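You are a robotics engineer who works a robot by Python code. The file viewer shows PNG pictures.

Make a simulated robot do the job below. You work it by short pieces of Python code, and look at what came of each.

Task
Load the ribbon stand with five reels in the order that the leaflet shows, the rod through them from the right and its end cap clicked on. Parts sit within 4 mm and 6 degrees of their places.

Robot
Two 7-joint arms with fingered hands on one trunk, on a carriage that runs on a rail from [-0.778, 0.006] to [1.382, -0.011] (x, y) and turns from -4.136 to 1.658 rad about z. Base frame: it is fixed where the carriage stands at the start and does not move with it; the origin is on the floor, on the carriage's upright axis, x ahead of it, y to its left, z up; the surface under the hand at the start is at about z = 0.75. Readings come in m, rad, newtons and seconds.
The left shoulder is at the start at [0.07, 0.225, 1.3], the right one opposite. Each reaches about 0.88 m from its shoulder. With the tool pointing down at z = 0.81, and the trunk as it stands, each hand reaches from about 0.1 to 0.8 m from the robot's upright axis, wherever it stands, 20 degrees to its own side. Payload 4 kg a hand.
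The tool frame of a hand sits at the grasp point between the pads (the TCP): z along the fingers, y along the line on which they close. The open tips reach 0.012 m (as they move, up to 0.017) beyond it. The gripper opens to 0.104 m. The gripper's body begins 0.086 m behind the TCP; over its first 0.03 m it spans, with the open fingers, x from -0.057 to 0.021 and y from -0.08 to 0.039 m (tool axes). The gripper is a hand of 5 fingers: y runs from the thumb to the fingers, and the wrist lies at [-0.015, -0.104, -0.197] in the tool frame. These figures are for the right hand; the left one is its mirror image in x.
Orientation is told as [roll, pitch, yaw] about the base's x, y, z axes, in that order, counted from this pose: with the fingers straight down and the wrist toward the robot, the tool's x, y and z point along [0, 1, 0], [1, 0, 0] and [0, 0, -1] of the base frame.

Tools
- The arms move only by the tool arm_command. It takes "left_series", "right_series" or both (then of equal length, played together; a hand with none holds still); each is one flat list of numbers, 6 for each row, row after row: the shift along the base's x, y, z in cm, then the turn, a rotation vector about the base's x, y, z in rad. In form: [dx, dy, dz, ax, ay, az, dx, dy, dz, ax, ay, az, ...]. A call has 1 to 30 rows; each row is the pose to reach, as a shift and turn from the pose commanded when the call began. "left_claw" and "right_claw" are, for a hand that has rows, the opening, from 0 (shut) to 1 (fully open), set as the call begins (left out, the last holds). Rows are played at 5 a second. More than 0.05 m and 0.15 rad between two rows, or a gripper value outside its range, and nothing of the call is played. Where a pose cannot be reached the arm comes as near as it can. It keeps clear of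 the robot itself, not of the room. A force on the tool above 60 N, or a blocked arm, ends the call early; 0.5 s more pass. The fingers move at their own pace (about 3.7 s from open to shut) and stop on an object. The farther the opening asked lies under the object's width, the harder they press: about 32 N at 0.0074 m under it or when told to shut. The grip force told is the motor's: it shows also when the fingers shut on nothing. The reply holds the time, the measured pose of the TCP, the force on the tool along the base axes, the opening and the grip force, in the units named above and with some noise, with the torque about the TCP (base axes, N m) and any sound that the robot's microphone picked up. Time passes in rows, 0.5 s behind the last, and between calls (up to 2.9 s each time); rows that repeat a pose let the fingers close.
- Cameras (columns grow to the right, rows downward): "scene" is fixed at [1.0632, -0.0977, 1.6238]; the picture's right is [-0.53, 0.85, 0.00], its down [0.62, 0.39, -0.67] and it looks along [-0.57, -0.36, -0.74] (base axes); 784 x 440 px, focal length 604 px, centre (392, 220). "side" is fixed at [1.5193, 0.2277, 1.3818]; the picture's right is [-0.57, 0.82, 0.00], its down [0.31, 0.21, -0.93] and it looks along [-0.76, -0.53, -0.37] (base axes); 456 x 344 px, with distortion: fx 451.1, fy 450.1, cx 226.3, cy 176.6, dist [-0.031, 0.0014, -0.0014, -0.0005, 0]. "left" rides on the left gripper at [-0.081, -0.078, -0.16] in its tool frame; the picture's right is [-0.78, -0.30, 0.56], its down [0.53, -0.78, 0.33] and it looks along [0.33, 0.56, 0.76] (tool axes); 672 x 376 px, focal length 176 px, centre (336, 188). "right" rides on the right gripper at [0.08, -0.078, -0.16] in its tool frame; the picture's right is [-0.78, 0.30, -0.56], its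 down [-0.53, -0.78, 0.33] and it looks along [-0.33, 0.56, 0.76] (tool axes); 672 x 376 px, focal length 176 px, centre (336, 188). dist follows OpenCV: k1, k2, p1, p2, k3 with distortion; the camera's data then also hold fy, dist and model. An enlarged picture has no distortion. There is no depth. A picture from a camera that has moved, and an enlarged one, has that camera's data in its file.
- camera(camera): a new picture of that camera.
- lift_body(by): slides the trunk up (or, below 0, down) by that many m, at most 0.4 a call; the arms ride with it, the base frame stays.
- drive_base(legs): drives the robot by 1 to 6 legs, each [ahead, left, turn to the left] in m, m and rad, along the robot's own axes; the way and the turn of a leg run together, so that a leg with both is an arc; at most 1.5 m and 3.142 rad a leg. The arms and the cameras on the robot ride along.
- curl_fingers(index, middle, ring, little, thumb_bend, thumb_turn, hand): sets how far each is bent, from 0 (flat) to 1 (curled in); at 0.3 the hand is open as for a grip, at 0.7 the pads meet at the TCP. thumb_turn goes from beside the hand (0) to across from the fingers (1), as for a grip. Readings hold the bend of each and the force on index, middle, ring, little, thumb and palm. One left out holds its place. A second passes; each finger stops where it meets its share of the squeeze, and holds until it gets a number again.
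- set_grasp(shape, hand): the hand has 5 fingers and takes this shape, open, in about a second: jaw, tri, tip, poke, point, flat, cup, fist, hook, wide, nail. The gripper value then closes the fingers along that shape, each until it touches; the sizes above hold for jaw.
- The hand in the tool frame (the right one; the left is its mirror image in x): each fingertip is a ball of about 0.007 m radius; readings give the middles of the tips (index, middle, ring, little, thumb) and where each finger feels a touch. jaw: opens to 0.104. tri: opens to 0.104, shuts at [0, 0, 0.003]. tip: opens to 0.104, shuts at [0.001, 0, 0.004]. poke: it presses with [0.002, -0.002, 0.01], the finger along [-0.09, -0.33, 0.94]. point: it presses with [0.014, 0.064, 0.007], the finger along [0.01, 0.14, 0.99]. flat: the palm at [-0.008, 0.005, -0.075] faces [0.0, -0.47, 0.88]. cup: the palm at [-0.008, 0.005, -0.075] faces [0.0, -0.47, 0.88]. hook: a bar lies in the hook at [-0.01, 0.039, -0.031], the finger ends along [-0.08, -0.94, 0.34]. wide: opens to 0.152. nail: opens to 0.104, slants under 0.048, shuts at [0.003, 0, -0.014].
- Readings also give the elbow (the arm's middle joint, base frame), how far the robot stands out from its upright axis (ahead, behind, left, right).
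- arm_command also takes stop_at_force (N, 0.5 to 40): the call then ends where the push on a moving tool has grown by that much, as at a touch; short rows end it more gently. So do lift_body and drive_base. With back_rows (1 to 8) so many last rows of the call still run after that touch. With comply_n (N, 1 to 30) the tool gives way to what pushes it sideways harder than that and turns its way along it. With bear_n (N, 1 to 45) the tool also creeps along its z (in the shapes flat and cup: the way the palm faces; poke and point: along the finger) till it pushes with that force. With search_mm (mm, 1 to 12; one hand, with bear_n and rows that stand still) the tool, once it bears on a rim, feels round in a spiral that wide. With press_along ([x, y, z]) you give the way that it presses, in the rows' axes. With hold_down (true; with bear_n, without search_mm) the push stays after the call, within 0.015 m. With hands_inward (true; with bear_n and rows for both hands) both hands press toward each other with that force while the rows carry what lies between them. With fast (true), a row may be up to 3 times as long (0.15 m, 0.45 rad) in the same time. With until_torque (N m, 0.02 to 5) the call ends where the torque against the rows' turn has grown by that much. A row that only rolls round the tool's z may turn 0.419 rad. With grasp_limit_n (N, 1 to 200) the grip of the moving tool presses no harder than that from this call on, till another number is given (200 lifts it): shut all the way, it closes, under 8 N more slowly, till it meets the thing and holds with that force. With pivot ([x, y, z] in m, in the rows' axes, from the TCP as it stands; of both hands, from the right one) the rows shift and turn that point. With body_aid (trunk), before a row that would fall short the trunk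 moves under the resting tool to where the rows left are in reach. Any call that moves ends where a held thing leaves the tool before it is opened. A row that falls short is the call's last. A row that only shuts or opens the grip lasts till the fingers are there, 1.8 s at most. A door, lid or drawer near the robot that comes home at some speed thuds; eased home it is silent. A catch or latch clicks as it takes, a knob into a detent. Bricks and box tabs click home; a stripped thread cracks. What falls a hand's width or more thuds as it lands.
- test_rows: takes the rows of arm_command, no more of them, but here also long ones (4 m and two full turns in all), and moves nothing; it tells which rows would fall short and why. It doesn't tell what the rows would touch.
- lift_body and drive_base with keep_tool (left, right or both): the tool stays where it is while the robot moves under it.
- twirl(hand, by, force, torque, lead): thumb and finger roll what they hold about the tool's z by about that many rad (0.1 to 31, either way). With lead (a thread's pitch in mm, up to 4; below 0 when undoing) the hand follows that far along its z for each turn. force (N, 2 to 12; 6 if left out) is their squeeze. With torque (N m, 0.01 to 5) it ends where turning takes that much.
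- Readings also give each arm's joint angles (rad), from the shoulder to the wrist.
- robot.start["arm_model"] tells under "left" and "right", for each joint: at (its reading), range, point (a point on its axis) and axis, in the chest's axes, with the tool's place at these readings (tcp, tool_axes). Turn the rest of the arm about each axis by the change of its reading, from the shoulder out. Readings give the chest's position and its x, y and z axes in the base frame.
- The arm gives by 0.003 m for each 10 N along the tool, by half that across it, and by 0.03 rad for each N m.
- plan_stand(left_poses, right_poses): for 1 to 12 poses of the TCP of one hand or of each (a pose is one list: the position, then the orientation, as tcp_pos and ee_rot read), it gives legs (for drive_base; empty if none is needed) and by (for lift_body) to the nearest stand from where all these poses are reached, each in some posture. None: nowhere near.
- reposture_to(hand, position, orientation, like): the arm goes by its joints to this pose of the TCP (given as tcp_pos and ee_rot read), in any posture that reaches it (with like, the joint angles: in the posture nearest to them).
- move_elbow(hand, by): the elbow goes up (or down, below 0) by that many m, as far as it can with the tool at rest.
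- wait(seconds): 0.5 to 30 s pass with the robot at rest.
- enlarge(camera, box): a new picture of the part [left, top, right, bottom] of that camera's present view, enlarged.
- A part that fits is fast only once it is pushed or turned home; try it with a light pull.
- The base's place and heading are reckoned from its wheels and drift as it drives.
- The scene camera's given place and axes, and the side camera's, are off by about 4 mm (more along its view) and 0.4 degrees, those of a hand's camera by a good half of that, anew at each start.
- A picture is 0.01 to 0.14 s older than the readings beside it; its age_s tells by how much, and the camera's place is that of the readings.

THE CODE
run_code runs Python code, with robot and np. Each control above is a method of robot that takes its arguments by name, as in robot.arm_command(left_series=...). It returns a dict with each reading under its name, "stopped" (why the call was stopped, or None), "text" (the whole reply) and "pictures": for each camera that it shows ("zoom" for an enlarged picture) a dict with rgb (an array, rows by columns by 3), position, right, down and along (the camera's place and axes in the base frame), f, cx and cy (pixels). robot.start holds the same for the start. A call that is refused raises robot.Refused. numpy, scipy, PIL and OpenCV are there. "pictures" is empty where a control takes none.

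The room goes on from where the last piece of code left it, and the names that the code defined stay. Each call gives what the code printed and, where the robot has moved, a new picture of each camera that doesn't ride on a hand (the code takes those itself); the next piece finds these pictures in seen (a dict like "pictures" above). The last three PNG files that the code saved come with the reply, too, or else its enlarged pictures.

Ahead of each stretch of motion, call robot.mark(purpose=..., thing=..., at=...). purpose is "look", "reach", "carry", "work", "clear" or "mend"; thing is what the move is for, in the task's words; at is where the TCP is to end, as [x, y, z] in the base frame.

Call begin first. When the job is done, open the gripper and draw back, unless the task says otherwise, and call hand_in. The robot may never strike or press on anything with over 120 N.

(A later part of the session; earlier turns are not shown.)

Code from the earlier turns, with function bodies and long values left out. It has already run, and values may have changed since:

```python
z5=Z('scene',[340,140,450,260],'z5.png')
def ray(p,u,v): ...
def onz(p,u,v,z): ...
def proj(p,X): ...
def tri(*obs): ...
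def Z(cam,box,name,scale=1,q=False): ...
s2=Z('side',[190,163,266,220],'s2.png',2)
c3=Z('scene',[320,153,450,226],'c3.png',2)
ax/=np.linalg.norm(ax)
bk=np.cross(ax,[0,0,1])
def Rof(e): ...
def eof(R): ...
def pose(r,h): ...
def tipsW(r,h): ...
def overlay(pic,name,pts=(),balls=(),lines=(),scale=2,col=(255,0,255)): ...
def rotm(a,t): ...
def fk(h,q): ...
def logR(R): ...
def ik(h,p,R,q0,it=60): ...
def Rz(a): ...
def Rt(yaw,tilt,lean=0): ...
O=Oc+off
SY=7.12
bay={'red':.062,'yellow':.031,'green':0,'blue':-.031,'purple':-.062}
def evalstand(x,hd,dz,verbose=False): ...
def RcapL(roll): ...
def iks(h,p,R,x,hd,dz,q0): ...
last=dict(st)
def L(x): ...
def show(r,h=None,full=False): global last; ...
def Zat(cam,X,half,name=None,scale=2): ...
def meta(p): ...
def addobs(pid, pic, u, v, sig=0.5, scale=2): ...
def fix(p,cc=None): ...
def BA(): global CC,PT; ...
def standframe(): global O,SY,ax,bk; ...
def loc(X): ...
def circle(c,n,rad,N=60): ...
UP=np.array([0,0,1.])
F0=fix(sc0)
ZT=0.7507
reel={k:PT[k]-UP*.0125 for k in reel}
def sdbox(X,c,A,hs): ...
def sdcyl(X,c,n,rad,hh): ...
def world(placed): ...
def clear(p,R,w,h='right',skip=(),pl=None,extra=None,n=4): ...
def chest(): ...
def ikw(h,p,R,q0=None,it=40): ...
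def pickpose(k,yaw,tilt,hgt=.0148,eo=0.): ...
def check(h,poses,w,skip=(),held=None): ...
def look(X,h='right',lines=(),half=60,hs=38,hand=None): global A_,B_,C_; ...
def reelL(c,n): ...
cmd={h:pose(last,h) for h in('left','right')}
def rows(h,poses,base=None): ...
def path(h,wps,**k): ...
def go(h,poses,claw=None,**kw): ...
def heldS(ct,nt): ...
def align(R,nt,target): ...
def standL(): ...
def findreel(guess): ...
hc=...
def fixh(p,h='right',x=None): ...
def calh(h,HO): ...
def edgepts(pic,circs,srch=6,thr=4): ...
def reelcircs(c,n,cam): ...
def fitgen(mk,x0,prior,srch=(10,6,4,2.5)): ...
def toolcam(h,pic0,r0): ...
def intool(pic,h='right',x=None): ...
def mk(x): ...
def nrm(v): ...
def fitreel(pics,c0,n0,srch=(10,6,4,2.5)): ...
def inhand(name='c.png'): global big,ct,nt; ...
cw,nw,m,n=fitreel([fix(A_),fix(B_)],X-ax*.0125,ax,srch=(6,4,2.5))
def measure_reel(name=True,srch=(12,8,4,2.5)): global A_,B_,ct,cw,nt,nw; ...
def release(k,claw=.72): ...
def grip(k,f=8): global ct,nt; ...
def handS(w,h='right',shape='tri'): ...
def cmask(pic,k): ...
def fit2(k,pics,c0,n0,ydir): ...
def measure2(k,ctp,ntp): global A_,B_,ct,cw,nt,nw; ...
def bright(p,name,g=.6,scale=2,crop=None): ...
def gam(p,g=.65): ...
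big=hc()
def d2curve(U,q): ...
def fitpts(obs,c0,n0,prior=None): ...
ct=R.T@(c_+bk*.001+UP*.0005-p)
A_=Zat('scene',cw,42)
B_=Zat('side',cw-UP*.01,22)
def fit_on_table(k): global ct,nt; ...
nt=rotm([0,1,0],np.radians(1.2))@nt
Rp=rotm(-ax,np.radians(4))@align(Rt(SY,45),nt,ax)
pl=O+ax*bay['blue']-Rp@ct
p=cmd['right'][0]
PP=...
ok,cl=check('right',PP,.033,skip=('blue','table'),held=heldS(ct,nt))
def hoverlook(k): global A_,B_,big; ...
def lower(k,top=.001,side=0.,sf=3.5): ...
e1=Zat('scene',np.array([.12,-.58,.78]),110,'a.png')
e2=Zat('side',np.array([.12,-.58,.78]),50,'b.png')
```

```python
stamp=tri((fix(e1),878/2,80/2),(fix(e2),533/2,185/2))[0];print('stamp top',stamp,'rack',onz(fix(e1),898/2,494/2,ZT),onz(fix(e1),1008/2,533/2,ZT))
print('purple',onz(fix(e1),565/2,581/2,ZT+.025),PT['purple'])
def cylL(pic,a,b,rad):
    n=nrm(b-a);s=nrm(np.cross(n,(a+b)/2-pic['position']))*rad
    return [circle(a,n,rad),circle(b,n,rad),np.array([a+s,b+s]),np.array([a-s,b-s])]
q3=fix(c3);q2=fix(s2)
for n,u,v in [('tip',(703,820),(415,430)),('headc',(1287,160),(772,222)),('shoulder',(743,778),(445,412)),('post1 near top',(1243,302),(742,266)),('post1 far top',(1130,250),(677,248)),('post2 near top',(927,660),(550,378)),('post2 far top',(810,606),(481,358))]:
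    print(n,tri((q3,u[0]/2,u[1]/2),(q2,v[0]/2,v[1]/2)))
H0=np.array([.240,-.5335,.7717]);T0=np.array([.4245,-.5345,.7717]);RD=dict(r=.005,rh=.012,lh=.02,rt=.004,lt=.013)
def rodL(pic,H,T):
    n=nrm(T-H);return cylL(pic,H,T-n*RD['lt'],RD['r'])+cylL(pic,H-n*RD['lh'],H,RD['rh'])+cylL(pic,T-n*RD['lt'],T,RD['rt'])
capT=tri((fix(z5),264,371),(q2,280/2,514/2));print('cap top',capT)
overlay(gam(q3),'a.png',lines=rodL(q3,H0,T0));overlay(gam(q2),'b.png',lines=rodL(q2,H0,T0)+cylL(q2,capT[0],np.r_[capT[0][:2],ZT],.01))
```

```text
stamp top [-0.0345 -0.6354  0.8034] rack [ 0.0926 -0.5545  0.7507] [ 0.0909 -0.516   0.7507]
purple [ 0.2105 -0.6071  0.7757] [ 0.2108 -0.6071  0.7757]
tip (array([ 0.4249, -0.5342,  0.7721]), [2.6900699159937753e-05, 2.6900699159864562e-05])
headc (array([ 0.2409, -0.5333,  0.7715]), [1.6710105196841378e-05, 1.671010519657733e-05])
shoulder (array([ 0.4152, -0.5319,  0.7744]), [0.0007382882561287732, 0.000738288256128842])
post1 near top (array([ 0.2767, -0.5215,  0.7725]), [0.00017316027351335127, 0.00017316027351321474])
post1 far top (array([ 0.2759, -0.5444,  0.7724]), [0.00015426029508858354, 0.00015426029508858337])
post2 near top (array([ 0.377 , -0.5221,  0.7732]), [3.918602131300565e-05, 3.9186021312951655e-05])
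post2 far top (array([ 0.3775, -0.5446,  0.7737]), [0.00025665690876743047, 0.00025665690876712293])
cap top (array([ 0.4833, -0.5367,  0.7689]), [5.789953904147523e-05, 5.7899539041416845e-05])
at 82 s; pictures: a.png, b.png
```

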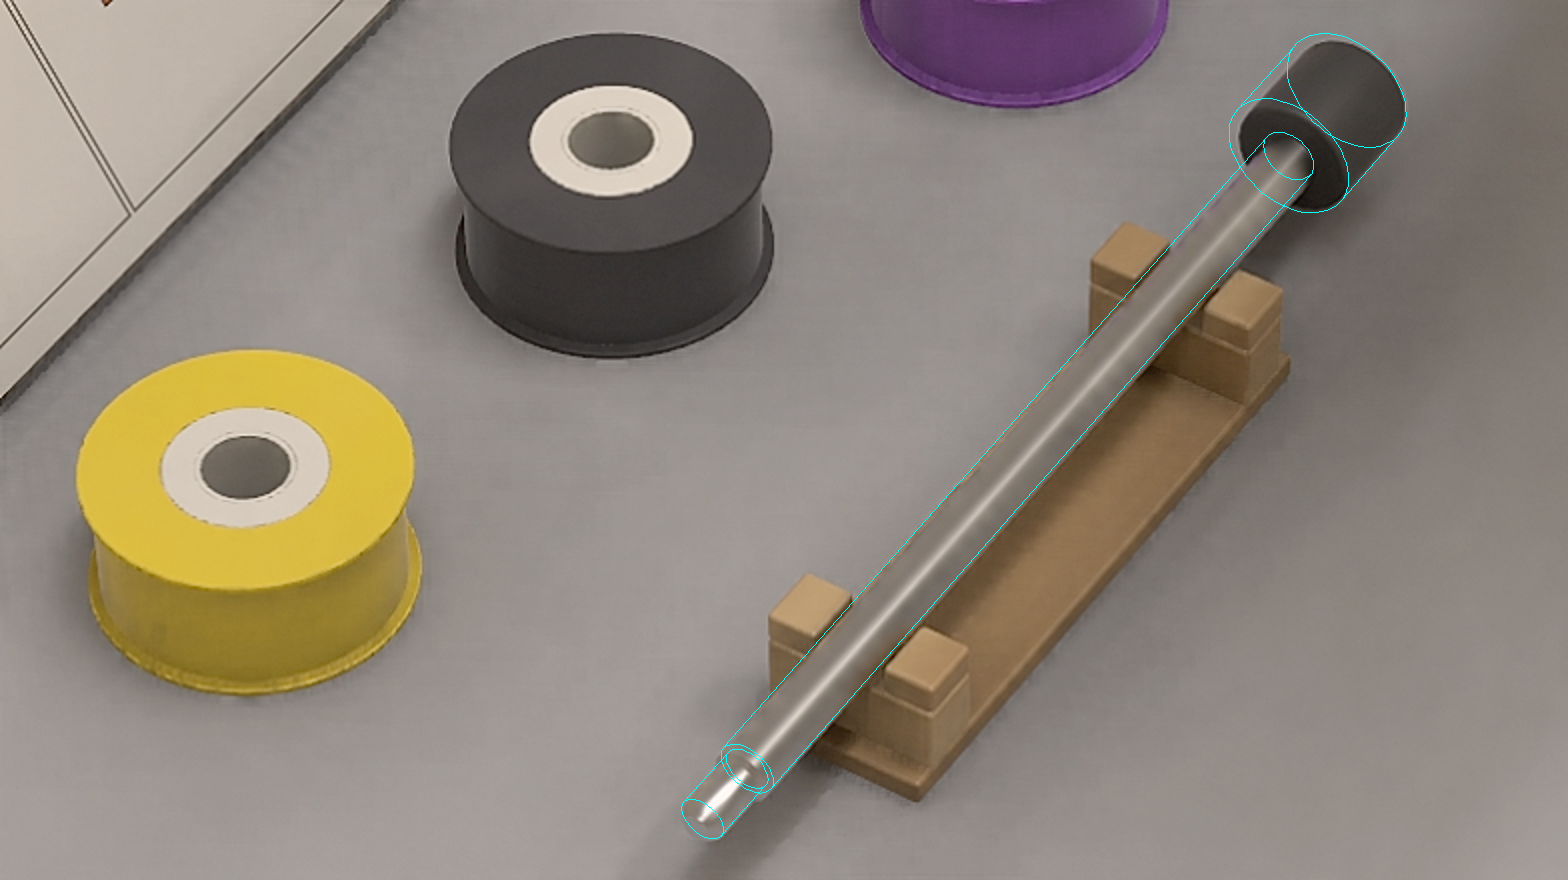

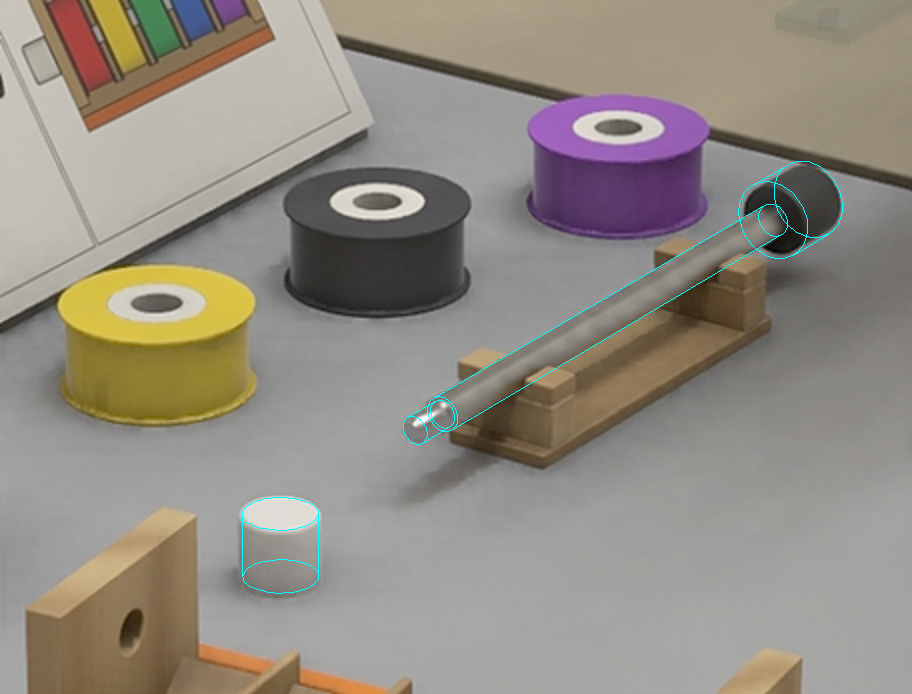

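```python
H0=np.array([.240,-.5331,.7716]);T0=np.array([.425,-.5343,.7716]);RD.update(rh=.011,lt=.012);CAPC=np.array([.4833,-.5367,ZT+.0093])
_world=world
def world(pl):
    W=_world(pl);I=np.eye(3)
    W['rod']=lambda X:np.minimum(sdcyl(X,(H0+T0)/2,I[0],.005,.0925),sdcyl(X,H0-I[0]*.01,I[0],.011,.01))
    W['cap']=lambda X:sdcyl(X,CAPC,UP,.011,.0095)
    W['cradle']=lambda X:np.minimum.reduce([sdbox(X,np.array([.3265,-.5333,ZT+.002]),I,np.array([.06,.017,.002]))]+[sdbox(X,np.array([x,-.5333,ZT+.011]),I,np.array([.006,.016,.0112])) for x in(.2763,.377)])
    W['stamp']=lambda X:sdcyl(X,np.r_[stamp[:2],.78],UP,.016,.03);W['letters']=lambda X:sdbox(X,np.array([-.1,-.535,.765]),I,np.array([.195,.022,.016]))
    return W
r=release('blue')
pk,Rk=pickpose('purple',-68,-46,hgt=.0160,eo=-.0024);pk=pk-Rk[:,1]*.0007
p=cmd['right'][0]
PP=path('right',[(p+[-.03,-.02,.03],Rt(2,36,3)),(pk+[.13,.035,.10],Rt(-50,-22)),(pk+[.012,.002,.06],Rt(-67,-44)),(pk+[0,0,.035],Rk)])
PP=PP[:-1]+path('right',[(pk+UP*.02,Rk),(pk,Rk)],N=4,start=PP[-2])
ok,cl=check('right',PP,.045,skip=('purple','table'));print(clear(pk,Rk,.045,skip=('purple',)))
if ok and cl>8:
    robot.mark(purpose='reach',thing='purple reel',at=L(pk))
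    r=go('right',PP)
    if not r['stopped']:
        T=(tipsW(r,'right')[[0,1,4]]-reel['purple'])@nrm(Rk[:,2]*[1,1,0]);be=T@[.25,.25,.5];print('beyond',be)
        if be>.0012:
            grip('purple');look(pk,half=66,lines=reelL(reel['purple'],UP));fit_on_table('purple')
```

```text
t 84.9 stopped None []
  right {'tcp_pos': [0.5953, -0.4458, 0.8305], 'ee_rot': [-0.8, -0.074, 0.133], 'force': [0.3, -0.2, -0.2], 'moment': [-0.01, -0.01, -0.01], 'width': 0.0752, 'grip_force': 0.1, 'bend': [0.41, 0.41, 0.95, 0.96, 0.41, 0.99], 'finger forces': [0.0, 0.0, 0.0, 0.1, 0.1, 0.0], 'fingertips': [[0.0092, 0.0447, 0.0039], [-0.0084, 0.0444, 0.004], [-0.0252, -0.0061, -0.0557], [-0.0355, -0.0082, -0.062], [0.0002, -0.0462, 0.0031]], 'joint angles': [0.555, 0.667, -1.501, 1.904, -0.431, -0.777, 0.382]}
  lag mm [-0.2  0.  -0.6] rad [ 0.0019 -0.004   0.0017]
21 rows; nearest [((19.3, 'blue', 2), 0), ((23.1, 'blue', 2), 1), ((24.3, 'blue', 2), 2), ((24.8, 'rod', 13), 19)] q [ 0.1   0.69  0.12  0.78  1.85 -1.14 -0.79]
every row is in reach
[(1.3, 'table', 5), (25.0, 'rod', 13), (31.1, 'leaflet', 3), (33.9, 'black', 2)]
t 89.4 stopped None []
  right {'tcp_pos': [0.2109, -0.6076, 0.7688], 'ee_rot': [0.804, 0.003, -1.188], 'force': [-0.3, 0.2, 0.3], 'moment': [-0.02, 0.02, 0.03], 'width': 0.0752, 'grip_force': 0.0, 'bend': [0.41, 0.41, 0.95, 0.96, 0.41, 0.99], 'finger forces': [0.0, 0.1, 0.1, 0.0, 0.0, 0.0], 'fingertips': [[0.0092, 0.0447, 0.0039], [-0.0084, 0.0444, 0.004], [-0.0252, -0.0061, -0.0557], [-0.0355, -0.0082, -0.062], [0.0002, -0.0462, 0.0031]], 'joint angles': [0.162, 0.918, -0.518, 0.782, 2.51, -0.941, -0.941]}
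  lag mm [ 0.1  0.8 -0.1] rad [ 0.0032  0.0001 -0.0012]
beyond 0.0026577906002541282
tips [[25.3, -38.6, 21.9], [14.0, -42.8, 9.1], [-14.9, 43.2, 16.2]]
t 91.3 stopped None ['right_touch: [[0.0088, 0.0255, 0.0037], [-0.0077, 0.0264, 0.0035], -, -, [0.001, -0.0284, 0.0053]]']
  right {'tcp_pos': [0.2104, -0.6075, 0.7686], 'ee_rot': [0.803, 0.003, -1.189], 'force': [0.6, -0.5, 0.4], 'mean force': [-0.09, 0.03, 0.02], 'moment': [-0.04, 0.03, 0.0], 'width': 0.0497, 'grip_force': 7.8, 'bend': [0.52, 0.52, 0.99, 0.99, 0.5, 1.0], 'finger forces': [3.7, 4.2, 0.0, 0.1, 7.9, 0.0], 'fingertips': [[0.0086, 0.0309, 0.0037], [-0.0078, 0.0305, 0.0038], [-0.0247, -0.0076, -0.0611], [-0.036, -0.0081, -0.0657], [0.0014, -0.0356, 0.0031]], 'touch': [[0.0088, 0.0255, 0.0037], [-0.0077, 0.0264, 0.0035], None, None, [0.001, -0.0284, 0.0053]], 'joint angles': [0.161, 0.92, -0.52, 0.785, 2.512, -0.937, -0.941]}
  lag mm [-0.4  0.9 -0.3] rad [ 0.0028  0.001  -0.0022]
[-0.0035 -0.0008  0.0041] [ 0.7194 -0.003  -0.6945]
[-0.0009  0.0013 -0.0003] [0.0056 0.0064 1.    ] 0.21 [248, 249]
[-0.0038 -0.0018  0.0038] [ 0.7194 -0.003  -0.6945]
at 91 s; pictures: scene, side, a.png, b.png
```

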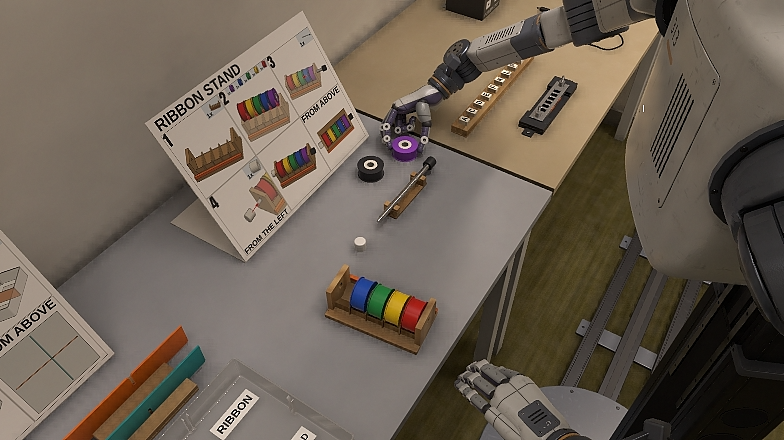

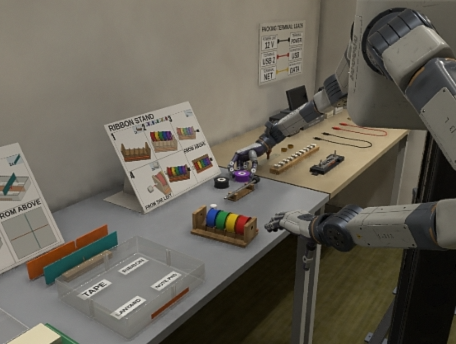

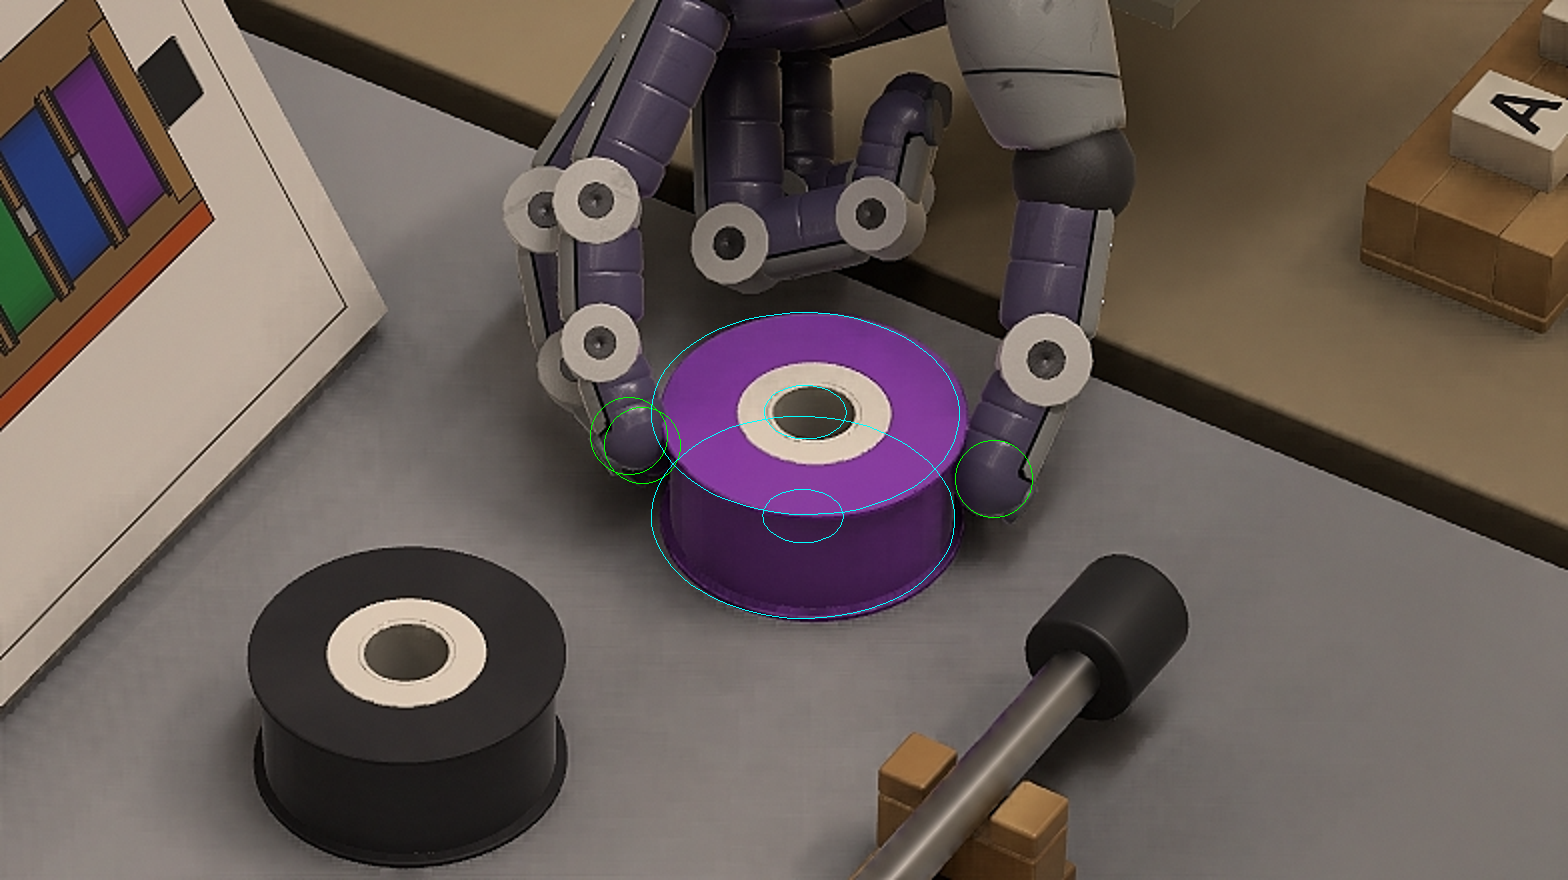

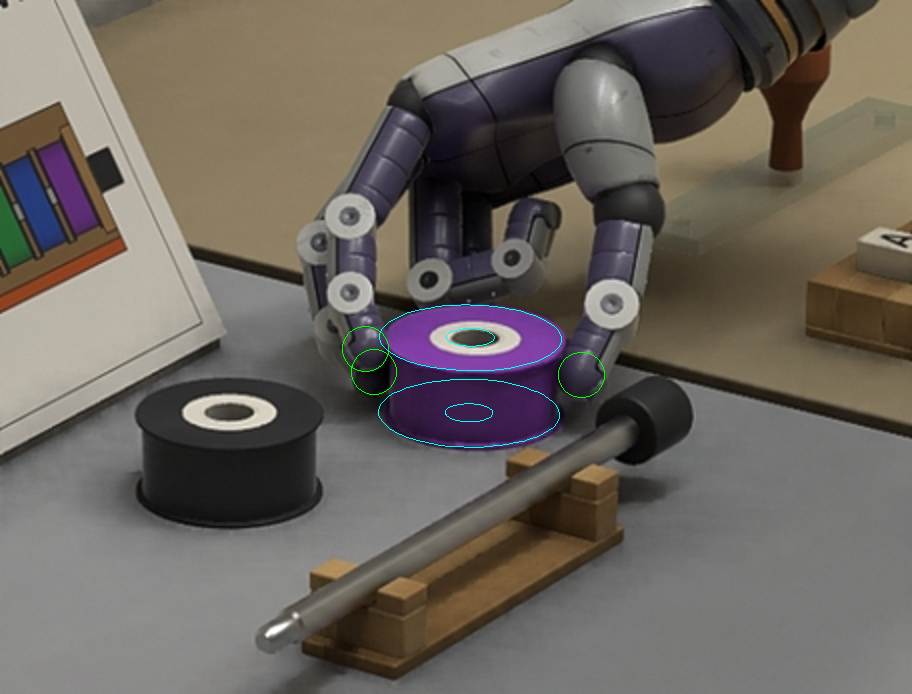

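```python
nt=rotm([0,1,0],np.radians(1.8))@nt
Rp=rotm(-ax,np.radians(5))@align(Rt(SY,45),nt,ax);pl=O+ax*bay['purple']-Rp@ct
print(clear(pl,Rp,.033,skip=('purple',)))
p=cmd['right'][0]
PP=path('right',[(p+[.002,.001,.02],Rt(-68,-45)),(p+[.07,.03,.062],Rt(-55,-28)),(pl+[-.11,-.01,.07],Rt(-8,28)),(pl+[-.012,.002,.062],Rp),(pl+UP*.046+ax*.0015,Rp)],step=.034)
PP=PP[:-1]+[(pl+UP*z+ax*.0015,Rp) for z in(.042,.03,.0235)]
ok,cl=check('right',PP,.033,skip=('purple','table'),held=heldS(ct,nt))
if ok and cl>2:
    robot.mark(purpose='carry',thing='purple reel',at=L(pl))
    r=go('right',PP);hoverlook('purple')
```

```text
[(1.2, 'div0', 2), (2.0, 'blue', 2), (2.4, 'wallR', 5), (10.2, 'green', 0)]
21 rows; nearest [((2.9, 'wallR', 23), 18), ((2.9, 'wallR', 23), 19), ((2.9, 'wallR', 23), 20), ((3.7, 'blue', 25), 17)] q [ 0.09  0.47 -0.84  1.8  -0.14 -0.55 -0.35]
every row is in reach
t 96.0 stopped stopped in row 21 (right hand): the held thing left the tool; the commanded pose is now the measured one ['right_touch: [[0.0145, 0.0202, -0.0016], -, -, -, -]']
  right {'tcp_pos': [0.5992, -0.4727, 0.8179], 'ee_rot': [-0.797, -0.09, 0.117], 'force': [0.3, -0.4, 1.0], 'moment': [0.0, -0.03, -0.01], 'width': 0.0298, 'grip_force': 0.1, 'bend': [0.6, 0.6, 0.97, 0.98, 0.59, 1.0], 'finger forces': [1.2, 0.1, 0.0, 0.0, 0.0, 0.0], 'fingertips': [[0.0094, 0.0212, 0.004], [-0.0076, 0.0212, 0.0046], [-0.0242, -0.0064, -0.0578], [-0.0362, -0.0078, -0.0638], [-0.0003, -0.0205, 0.0032]], 'touch': [[0.0145, 0.0202, -0.0016], None, None, None, None], 'joint angles': [0.237, 0.562, -1.04, 1.806, -0.276, -0.586, -0.054]}
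  lag mm [0. 0. 0.] rad [0. 0. 0.]
prior [  2.7 -58.8  24.2] reel at [  2.7 -58.8  24.2] axis [0.0003 1.     0.0019] [0, 0]
 in tool [-3.7865  0.65    3.8361] [ 0.6973 -0.003  -0.7168] tips rel. reel [array([21.4,  9. , -7.7]), array([20.3, -3.3,  4. ]), array([-20.9,   3. ,  -3.9])]
at 97 s; pictures: scene, side, a.png, b.png
```

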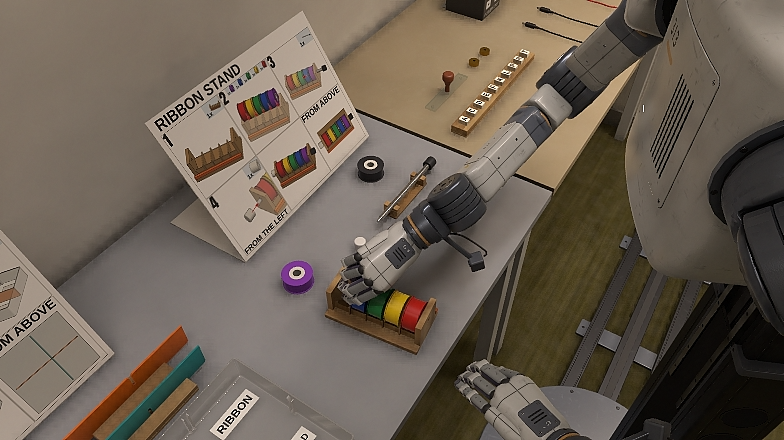

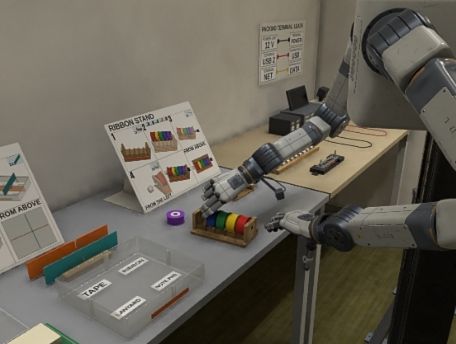

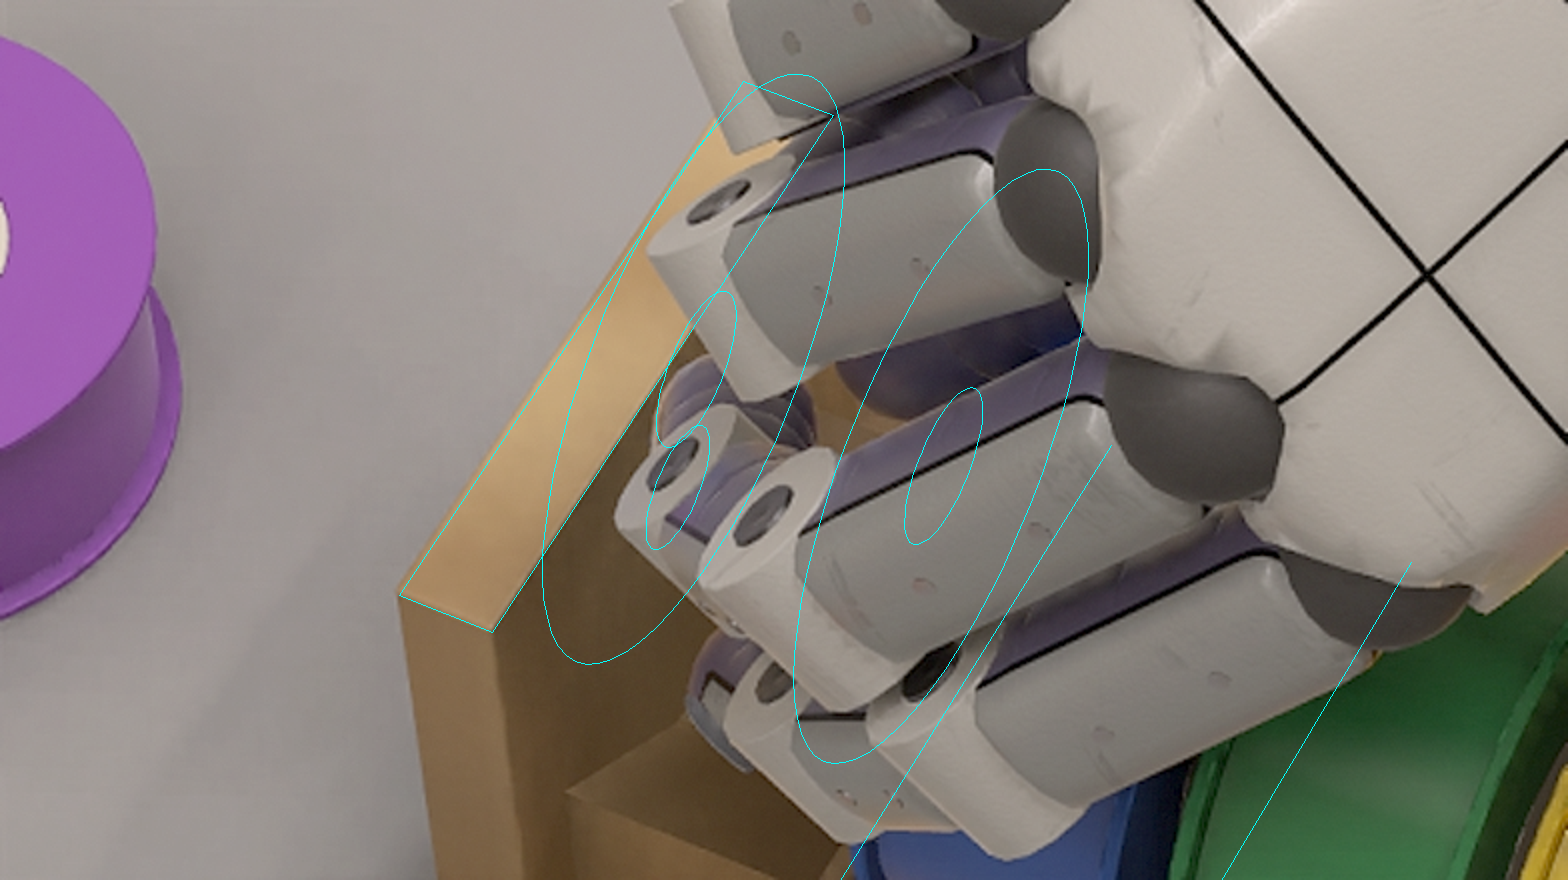

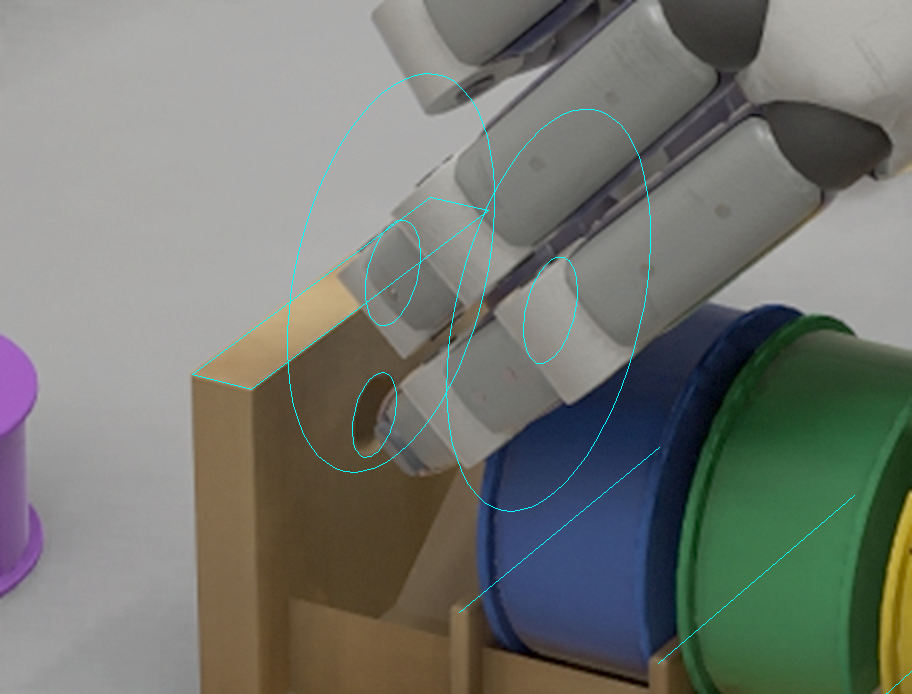

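```python
p,R=cmd['right']
robot.mark(purpose='mend',thing='purple reel',at=L(p+UP*.02))
r=go('right',[(p+UP*z,R) for z in(0,0,.001,.006,.02)],claw=.72)
look(O-ax*.06,h=None,half=110,hs=55,lines=standL())
pz=Zat('scene',onz(F0,297,273,ZT+.025),66,'c.png')
```

```text
t 98.7 stopped None []
  right {'tcp_pos': [0.5998, -0.4732, 0.8371], 'ee_rot': [-0.795, -0.087, 0.118], 'force': [0.0, -0.3, 0.5], 'moment': [-0.01, -0.01, 0.03], 'width': 0.0763, 'grip_force': 0.1, 'bend': [0.41, 0.41, 0.95, 0.96, 0.4, 0.99], 'finger forces': [0.0, 0.0, 0.0, 0.1, 0.1, 0.0], 'fingertips': [[0.009, 0.0441, 0.0036], [-0.008, 0.0446, 0.0039], [-0.0254, -0.0073, -0.0552], [-0.0354, -0.0075, -0.0621], [0.0008, -0.0449, 0.0026]], 'joint angles': [0.26, 0.583, -1.047, 1.866, -0.23, -0.637, -0.073]}
  lag mm [ 0.6 -0.5 -0.8] rad [0.0016 0.0032 0.0012]
at 99 s; pictures: scene, side, a.png, b.png, c.png
```

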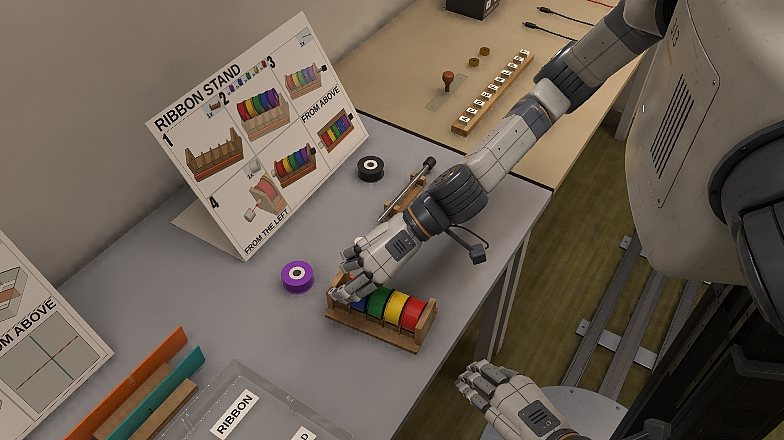

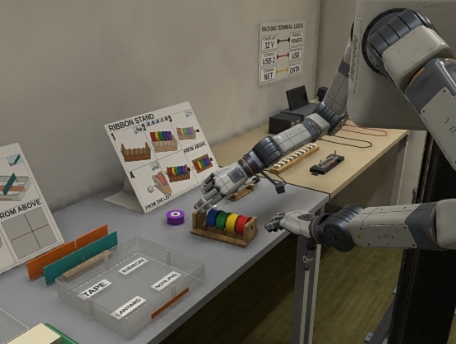

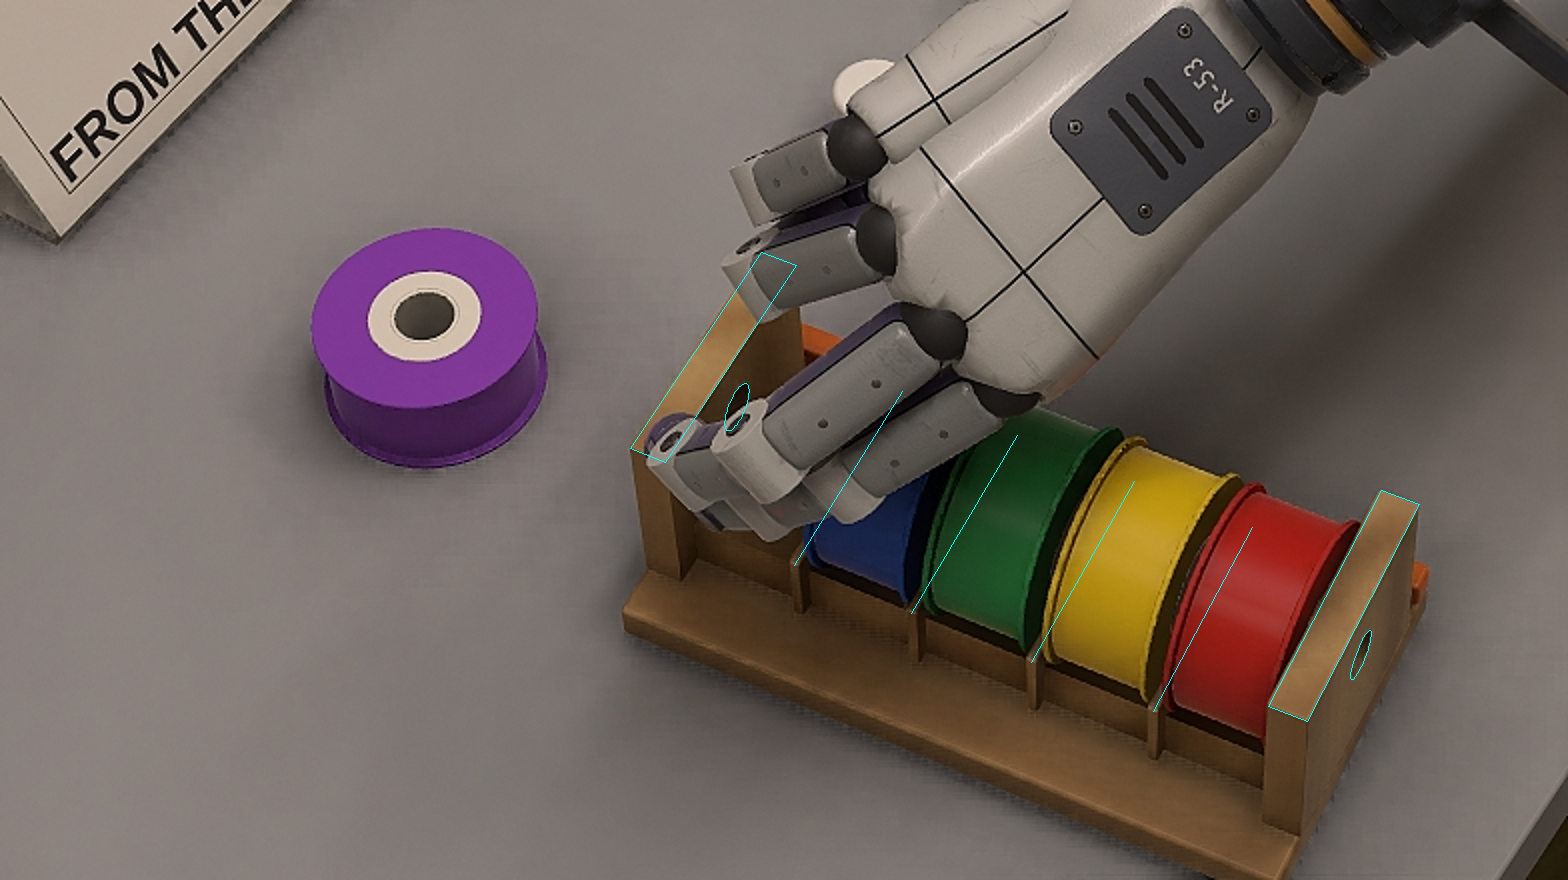

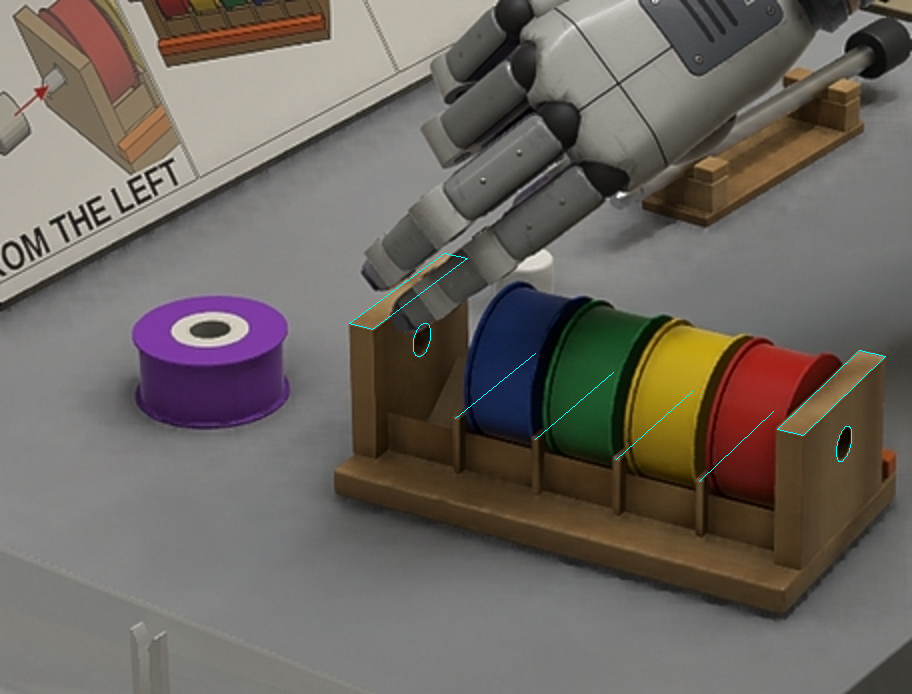

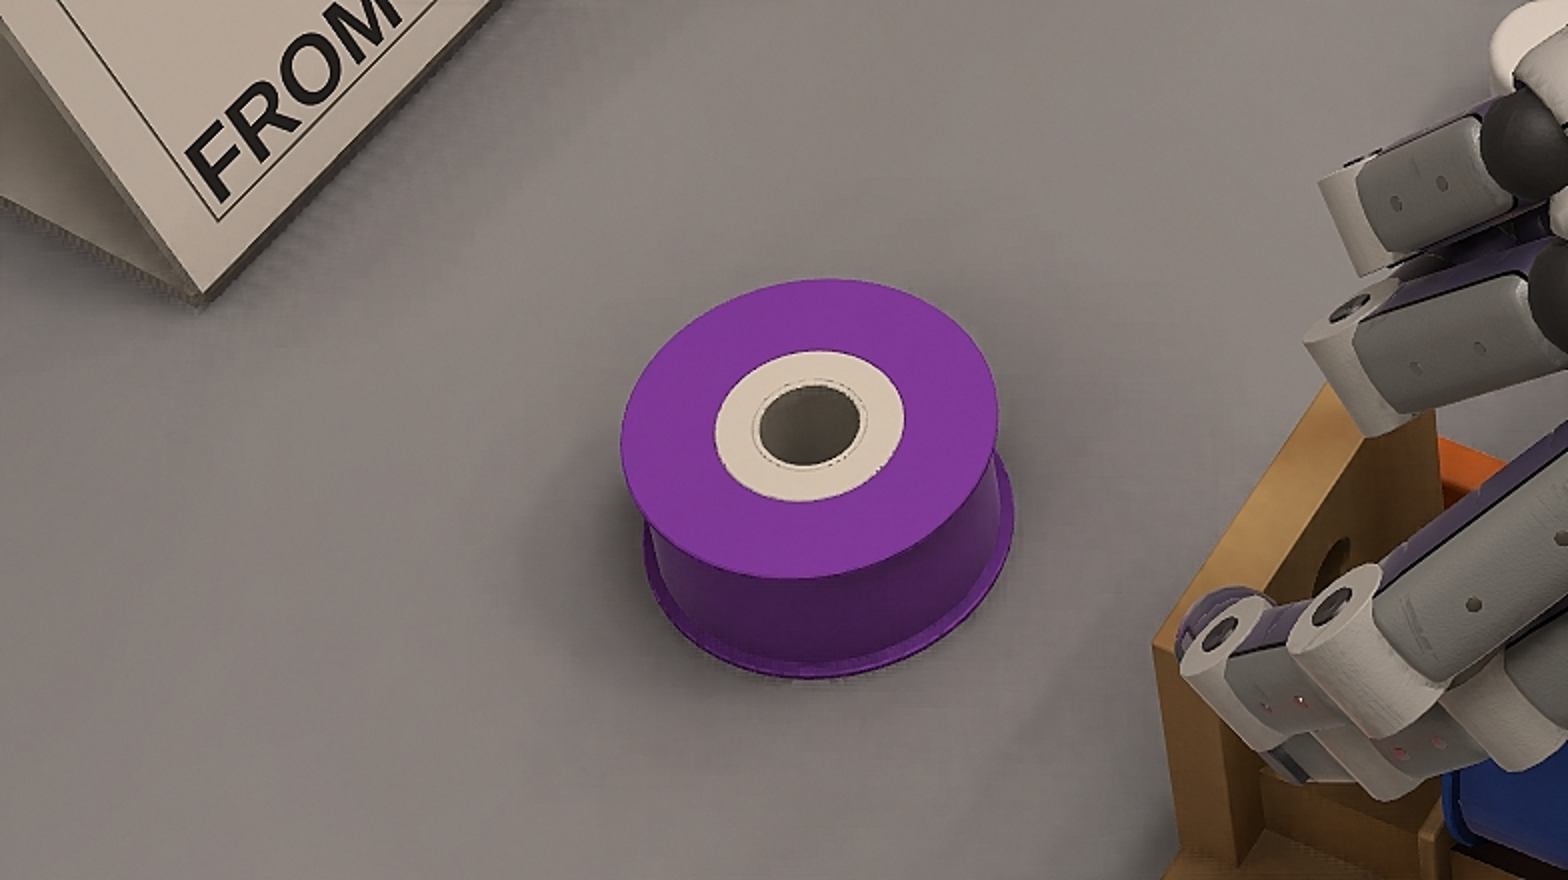

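```python
X=onz(fix(pz),810/2,425/2,ZT+.025);print(X);reel['purple']=X-UP*.0125
for yaw in(-50,-60,-70,-80,-90):
    p,R=pickpose('purple',yaw,-44,hgt=.015,eo=-.0024);q,e,mg,fo=ikw('right',p,R)
    print(yaw,np.round(q,2),round(e,3),clear(p,R,.045,skip=('purple',),extra=fo,n=4))
```

```text
[ 0.6085 -0.5861  0.7757]
-50 [ 0.53  0.34 -0.66  0.86  1.67 -0.72 -0.42] 0.0 [(0.5, 'table', 5), (36.0, 'wallR', 13), (36.3, 'base', 13), (36.3, 'leaflet', 9)]
-60 [ 0.48  0.42 -0.77  1.03  1.59 -0.49 -0.14] 0.0 [(0.5, 'table', 5), (32.7, 'wallR', 13), (33.0, 'base', 13), (34.1, 'strip', 13)]
-70 [ 0.46  0.48 -0.9   1.16  1.21 -0.28  0.42] 0.0 [(0.5, 'table', 5), (28.1, 'wallR', 12), (30.9, 'base', 13), (31.3, 'strip', 12)]
-80 [ 0.28  0.36 -0.6   1.25  0.64 -0.37  0.81] 0.0 [(0.5, 'table', 5), (24.8, 'wallR', 12), (29.4, 'base', 13), (31.7, 'strip', 12)]
-90 [ 0.17  0.21 -0.41  1.32  0.24 -0.44  1.04] 0.0 [(0.5, 'table', 5), (22.9, 'wallR', 12), (28.4, 'base', 13), (34.6, 'strip', 12)]
at 99 s; pictures: none, as the robot has not moved
```

```python
pk,Rk=pickpose('purple',-58,-44,hgt=.0152,eo=-.0026)
p=cmd['right'][0]
PP=path('right',[(p+[0,-.03,.02],Rt(0,33,3)),(pk+[-.002,.012,.075],Rt(-50,-32)),(pk+[0,0,.038],Rk)])
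PP=PP[:-1]+path('right',[(pk+UP*.02,Rk),(pk,Rk)],N=4,start=PP[-2])
ok,cl=check('right',PP,.045,skip=('purple','table'))
if ok and cl>8:
    robot.mark(purpose='mend',thing='purple reel',at=L(pk))
    r=go('right',PP)
    if not r['stopped']:
        T=(tipsW(r,'right')[[0,1,4]]-reel['purple'])@nrm(Rk[:,2]*[1,1,0]);be=T@[.25,.25,.5];print('beyond',be)
        if be>.0012:
            grip('purple');look(pk,half=66,lines=reelL(reel['purple'],UP));fit_on_table('purple');big0=hc();bright(big0,'c.png',1)
```

```text
20 rows; nearest [((25.5, 'wallR', 13), 0), ((27.9, 'wallR', 2), 1), ((30.0, 'wallR', 2), 2), ((31.3, 'wallR', 13), 9)] q [ 0.43  0.33 -0.55  1.    1.45 -0.63 -0.21]
every row is in reach
t 103.1 stopped None []
  right {'tcp_pos': [0.6093, -0.5894, 0.7676], 'ee_rot': [0.77, 0.001, -1.011], 'force': [0.4, -0.2, -0.1], 'moment': [-0.05, 0.04, 0.0], 'width': 0.0763, 'grip_force': 0.0, 'bend': [0.41, 0.41, 0.95, 0.96, 0.4, 0.99], 'finger forces': [0.0, 0.0, 0.0, 0.0, 0.0, 0.0], 'fingertips': [[0.009, 0.0441, 0.0036], [-0.008, 0.0446, 0.0039], [-0.0254, -0.0073, -0.0552], [-0.0354, -0.0075, -0.0621], [0.0008, -0.0449, 0.0026]], 'joint angles': [0.424, 0.319, -0.532, 0.993, 1.443, -0.644, -0.222]}
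  lag mm [-0.1 -1.5 -0.6] rad [ 0.0019 -0.0012  0.0013]
beyond 0.0015919808451811685
tips [[31.8, -35.9, 20.5], [21.9, -42.7, 8.5], [-21.1, 36.0, 15.6]]
t 105.0 stopped None ['right_touch: [[0.008, 0.0258, 0.0046], [-0.0085, 0.0262, 0.0061], -, -, [0.0011, -0.0295, 0.0044]]']
  right {'tcp_pos': [0.6092, -0.5895, 0.7678], 'ee_rot': [0.77, 0.001, -1.011], 'force': [-0.9, -0.5, 0.6], 'mean force': [-0.01, -0.14, 0.62], 'moment': [-0.01, -0.01, -0.01], 'width': 0.0495, 'grip_force': 7.6, 'bend': [0.52, 0.52, 0.98, 0.99, 0.49, 1.0], 'finger forces': [4.0, 4.7, 0.0, 0.0, 7.8, 0.1], 'fingertips': [[0.0076, 0.0295, 0.0044], [-0.0086, 0.0305, 0.003], [-0.0247, -0.0067, -0.0601], [-0.0358, -0.0071, -0.0657], [-0.0004, -0.0349, 0.0033]], 'touch': [[0.008, 0.0258, 0.0046], [-0.0085, 0.0262, 0.0061], None, None, [0.0011, -0.0295, 0.0044]], 'joint angles': [0.424, 0.321, -0.532, 0.995, 1.442, -0.642, -0.22]}
  lag mm [-0.2 -1.6 -0.4] rad [ 0.0019 -0.0012  0.0013]
[-0.0023 -0.0037  0.0042] [ 0.6961 -0.001  -0.7179]
[-0.0001  0.0002 -0.    ] [-0.0034 -0.0039  1.    ] 0.23 [247, 249]
[-0.0023 -0.0034  0.0042] [ 0.6961 -0.001  -0.7179]
at 105 s; pictures: scene, side, a.png, b.png, c.png
```

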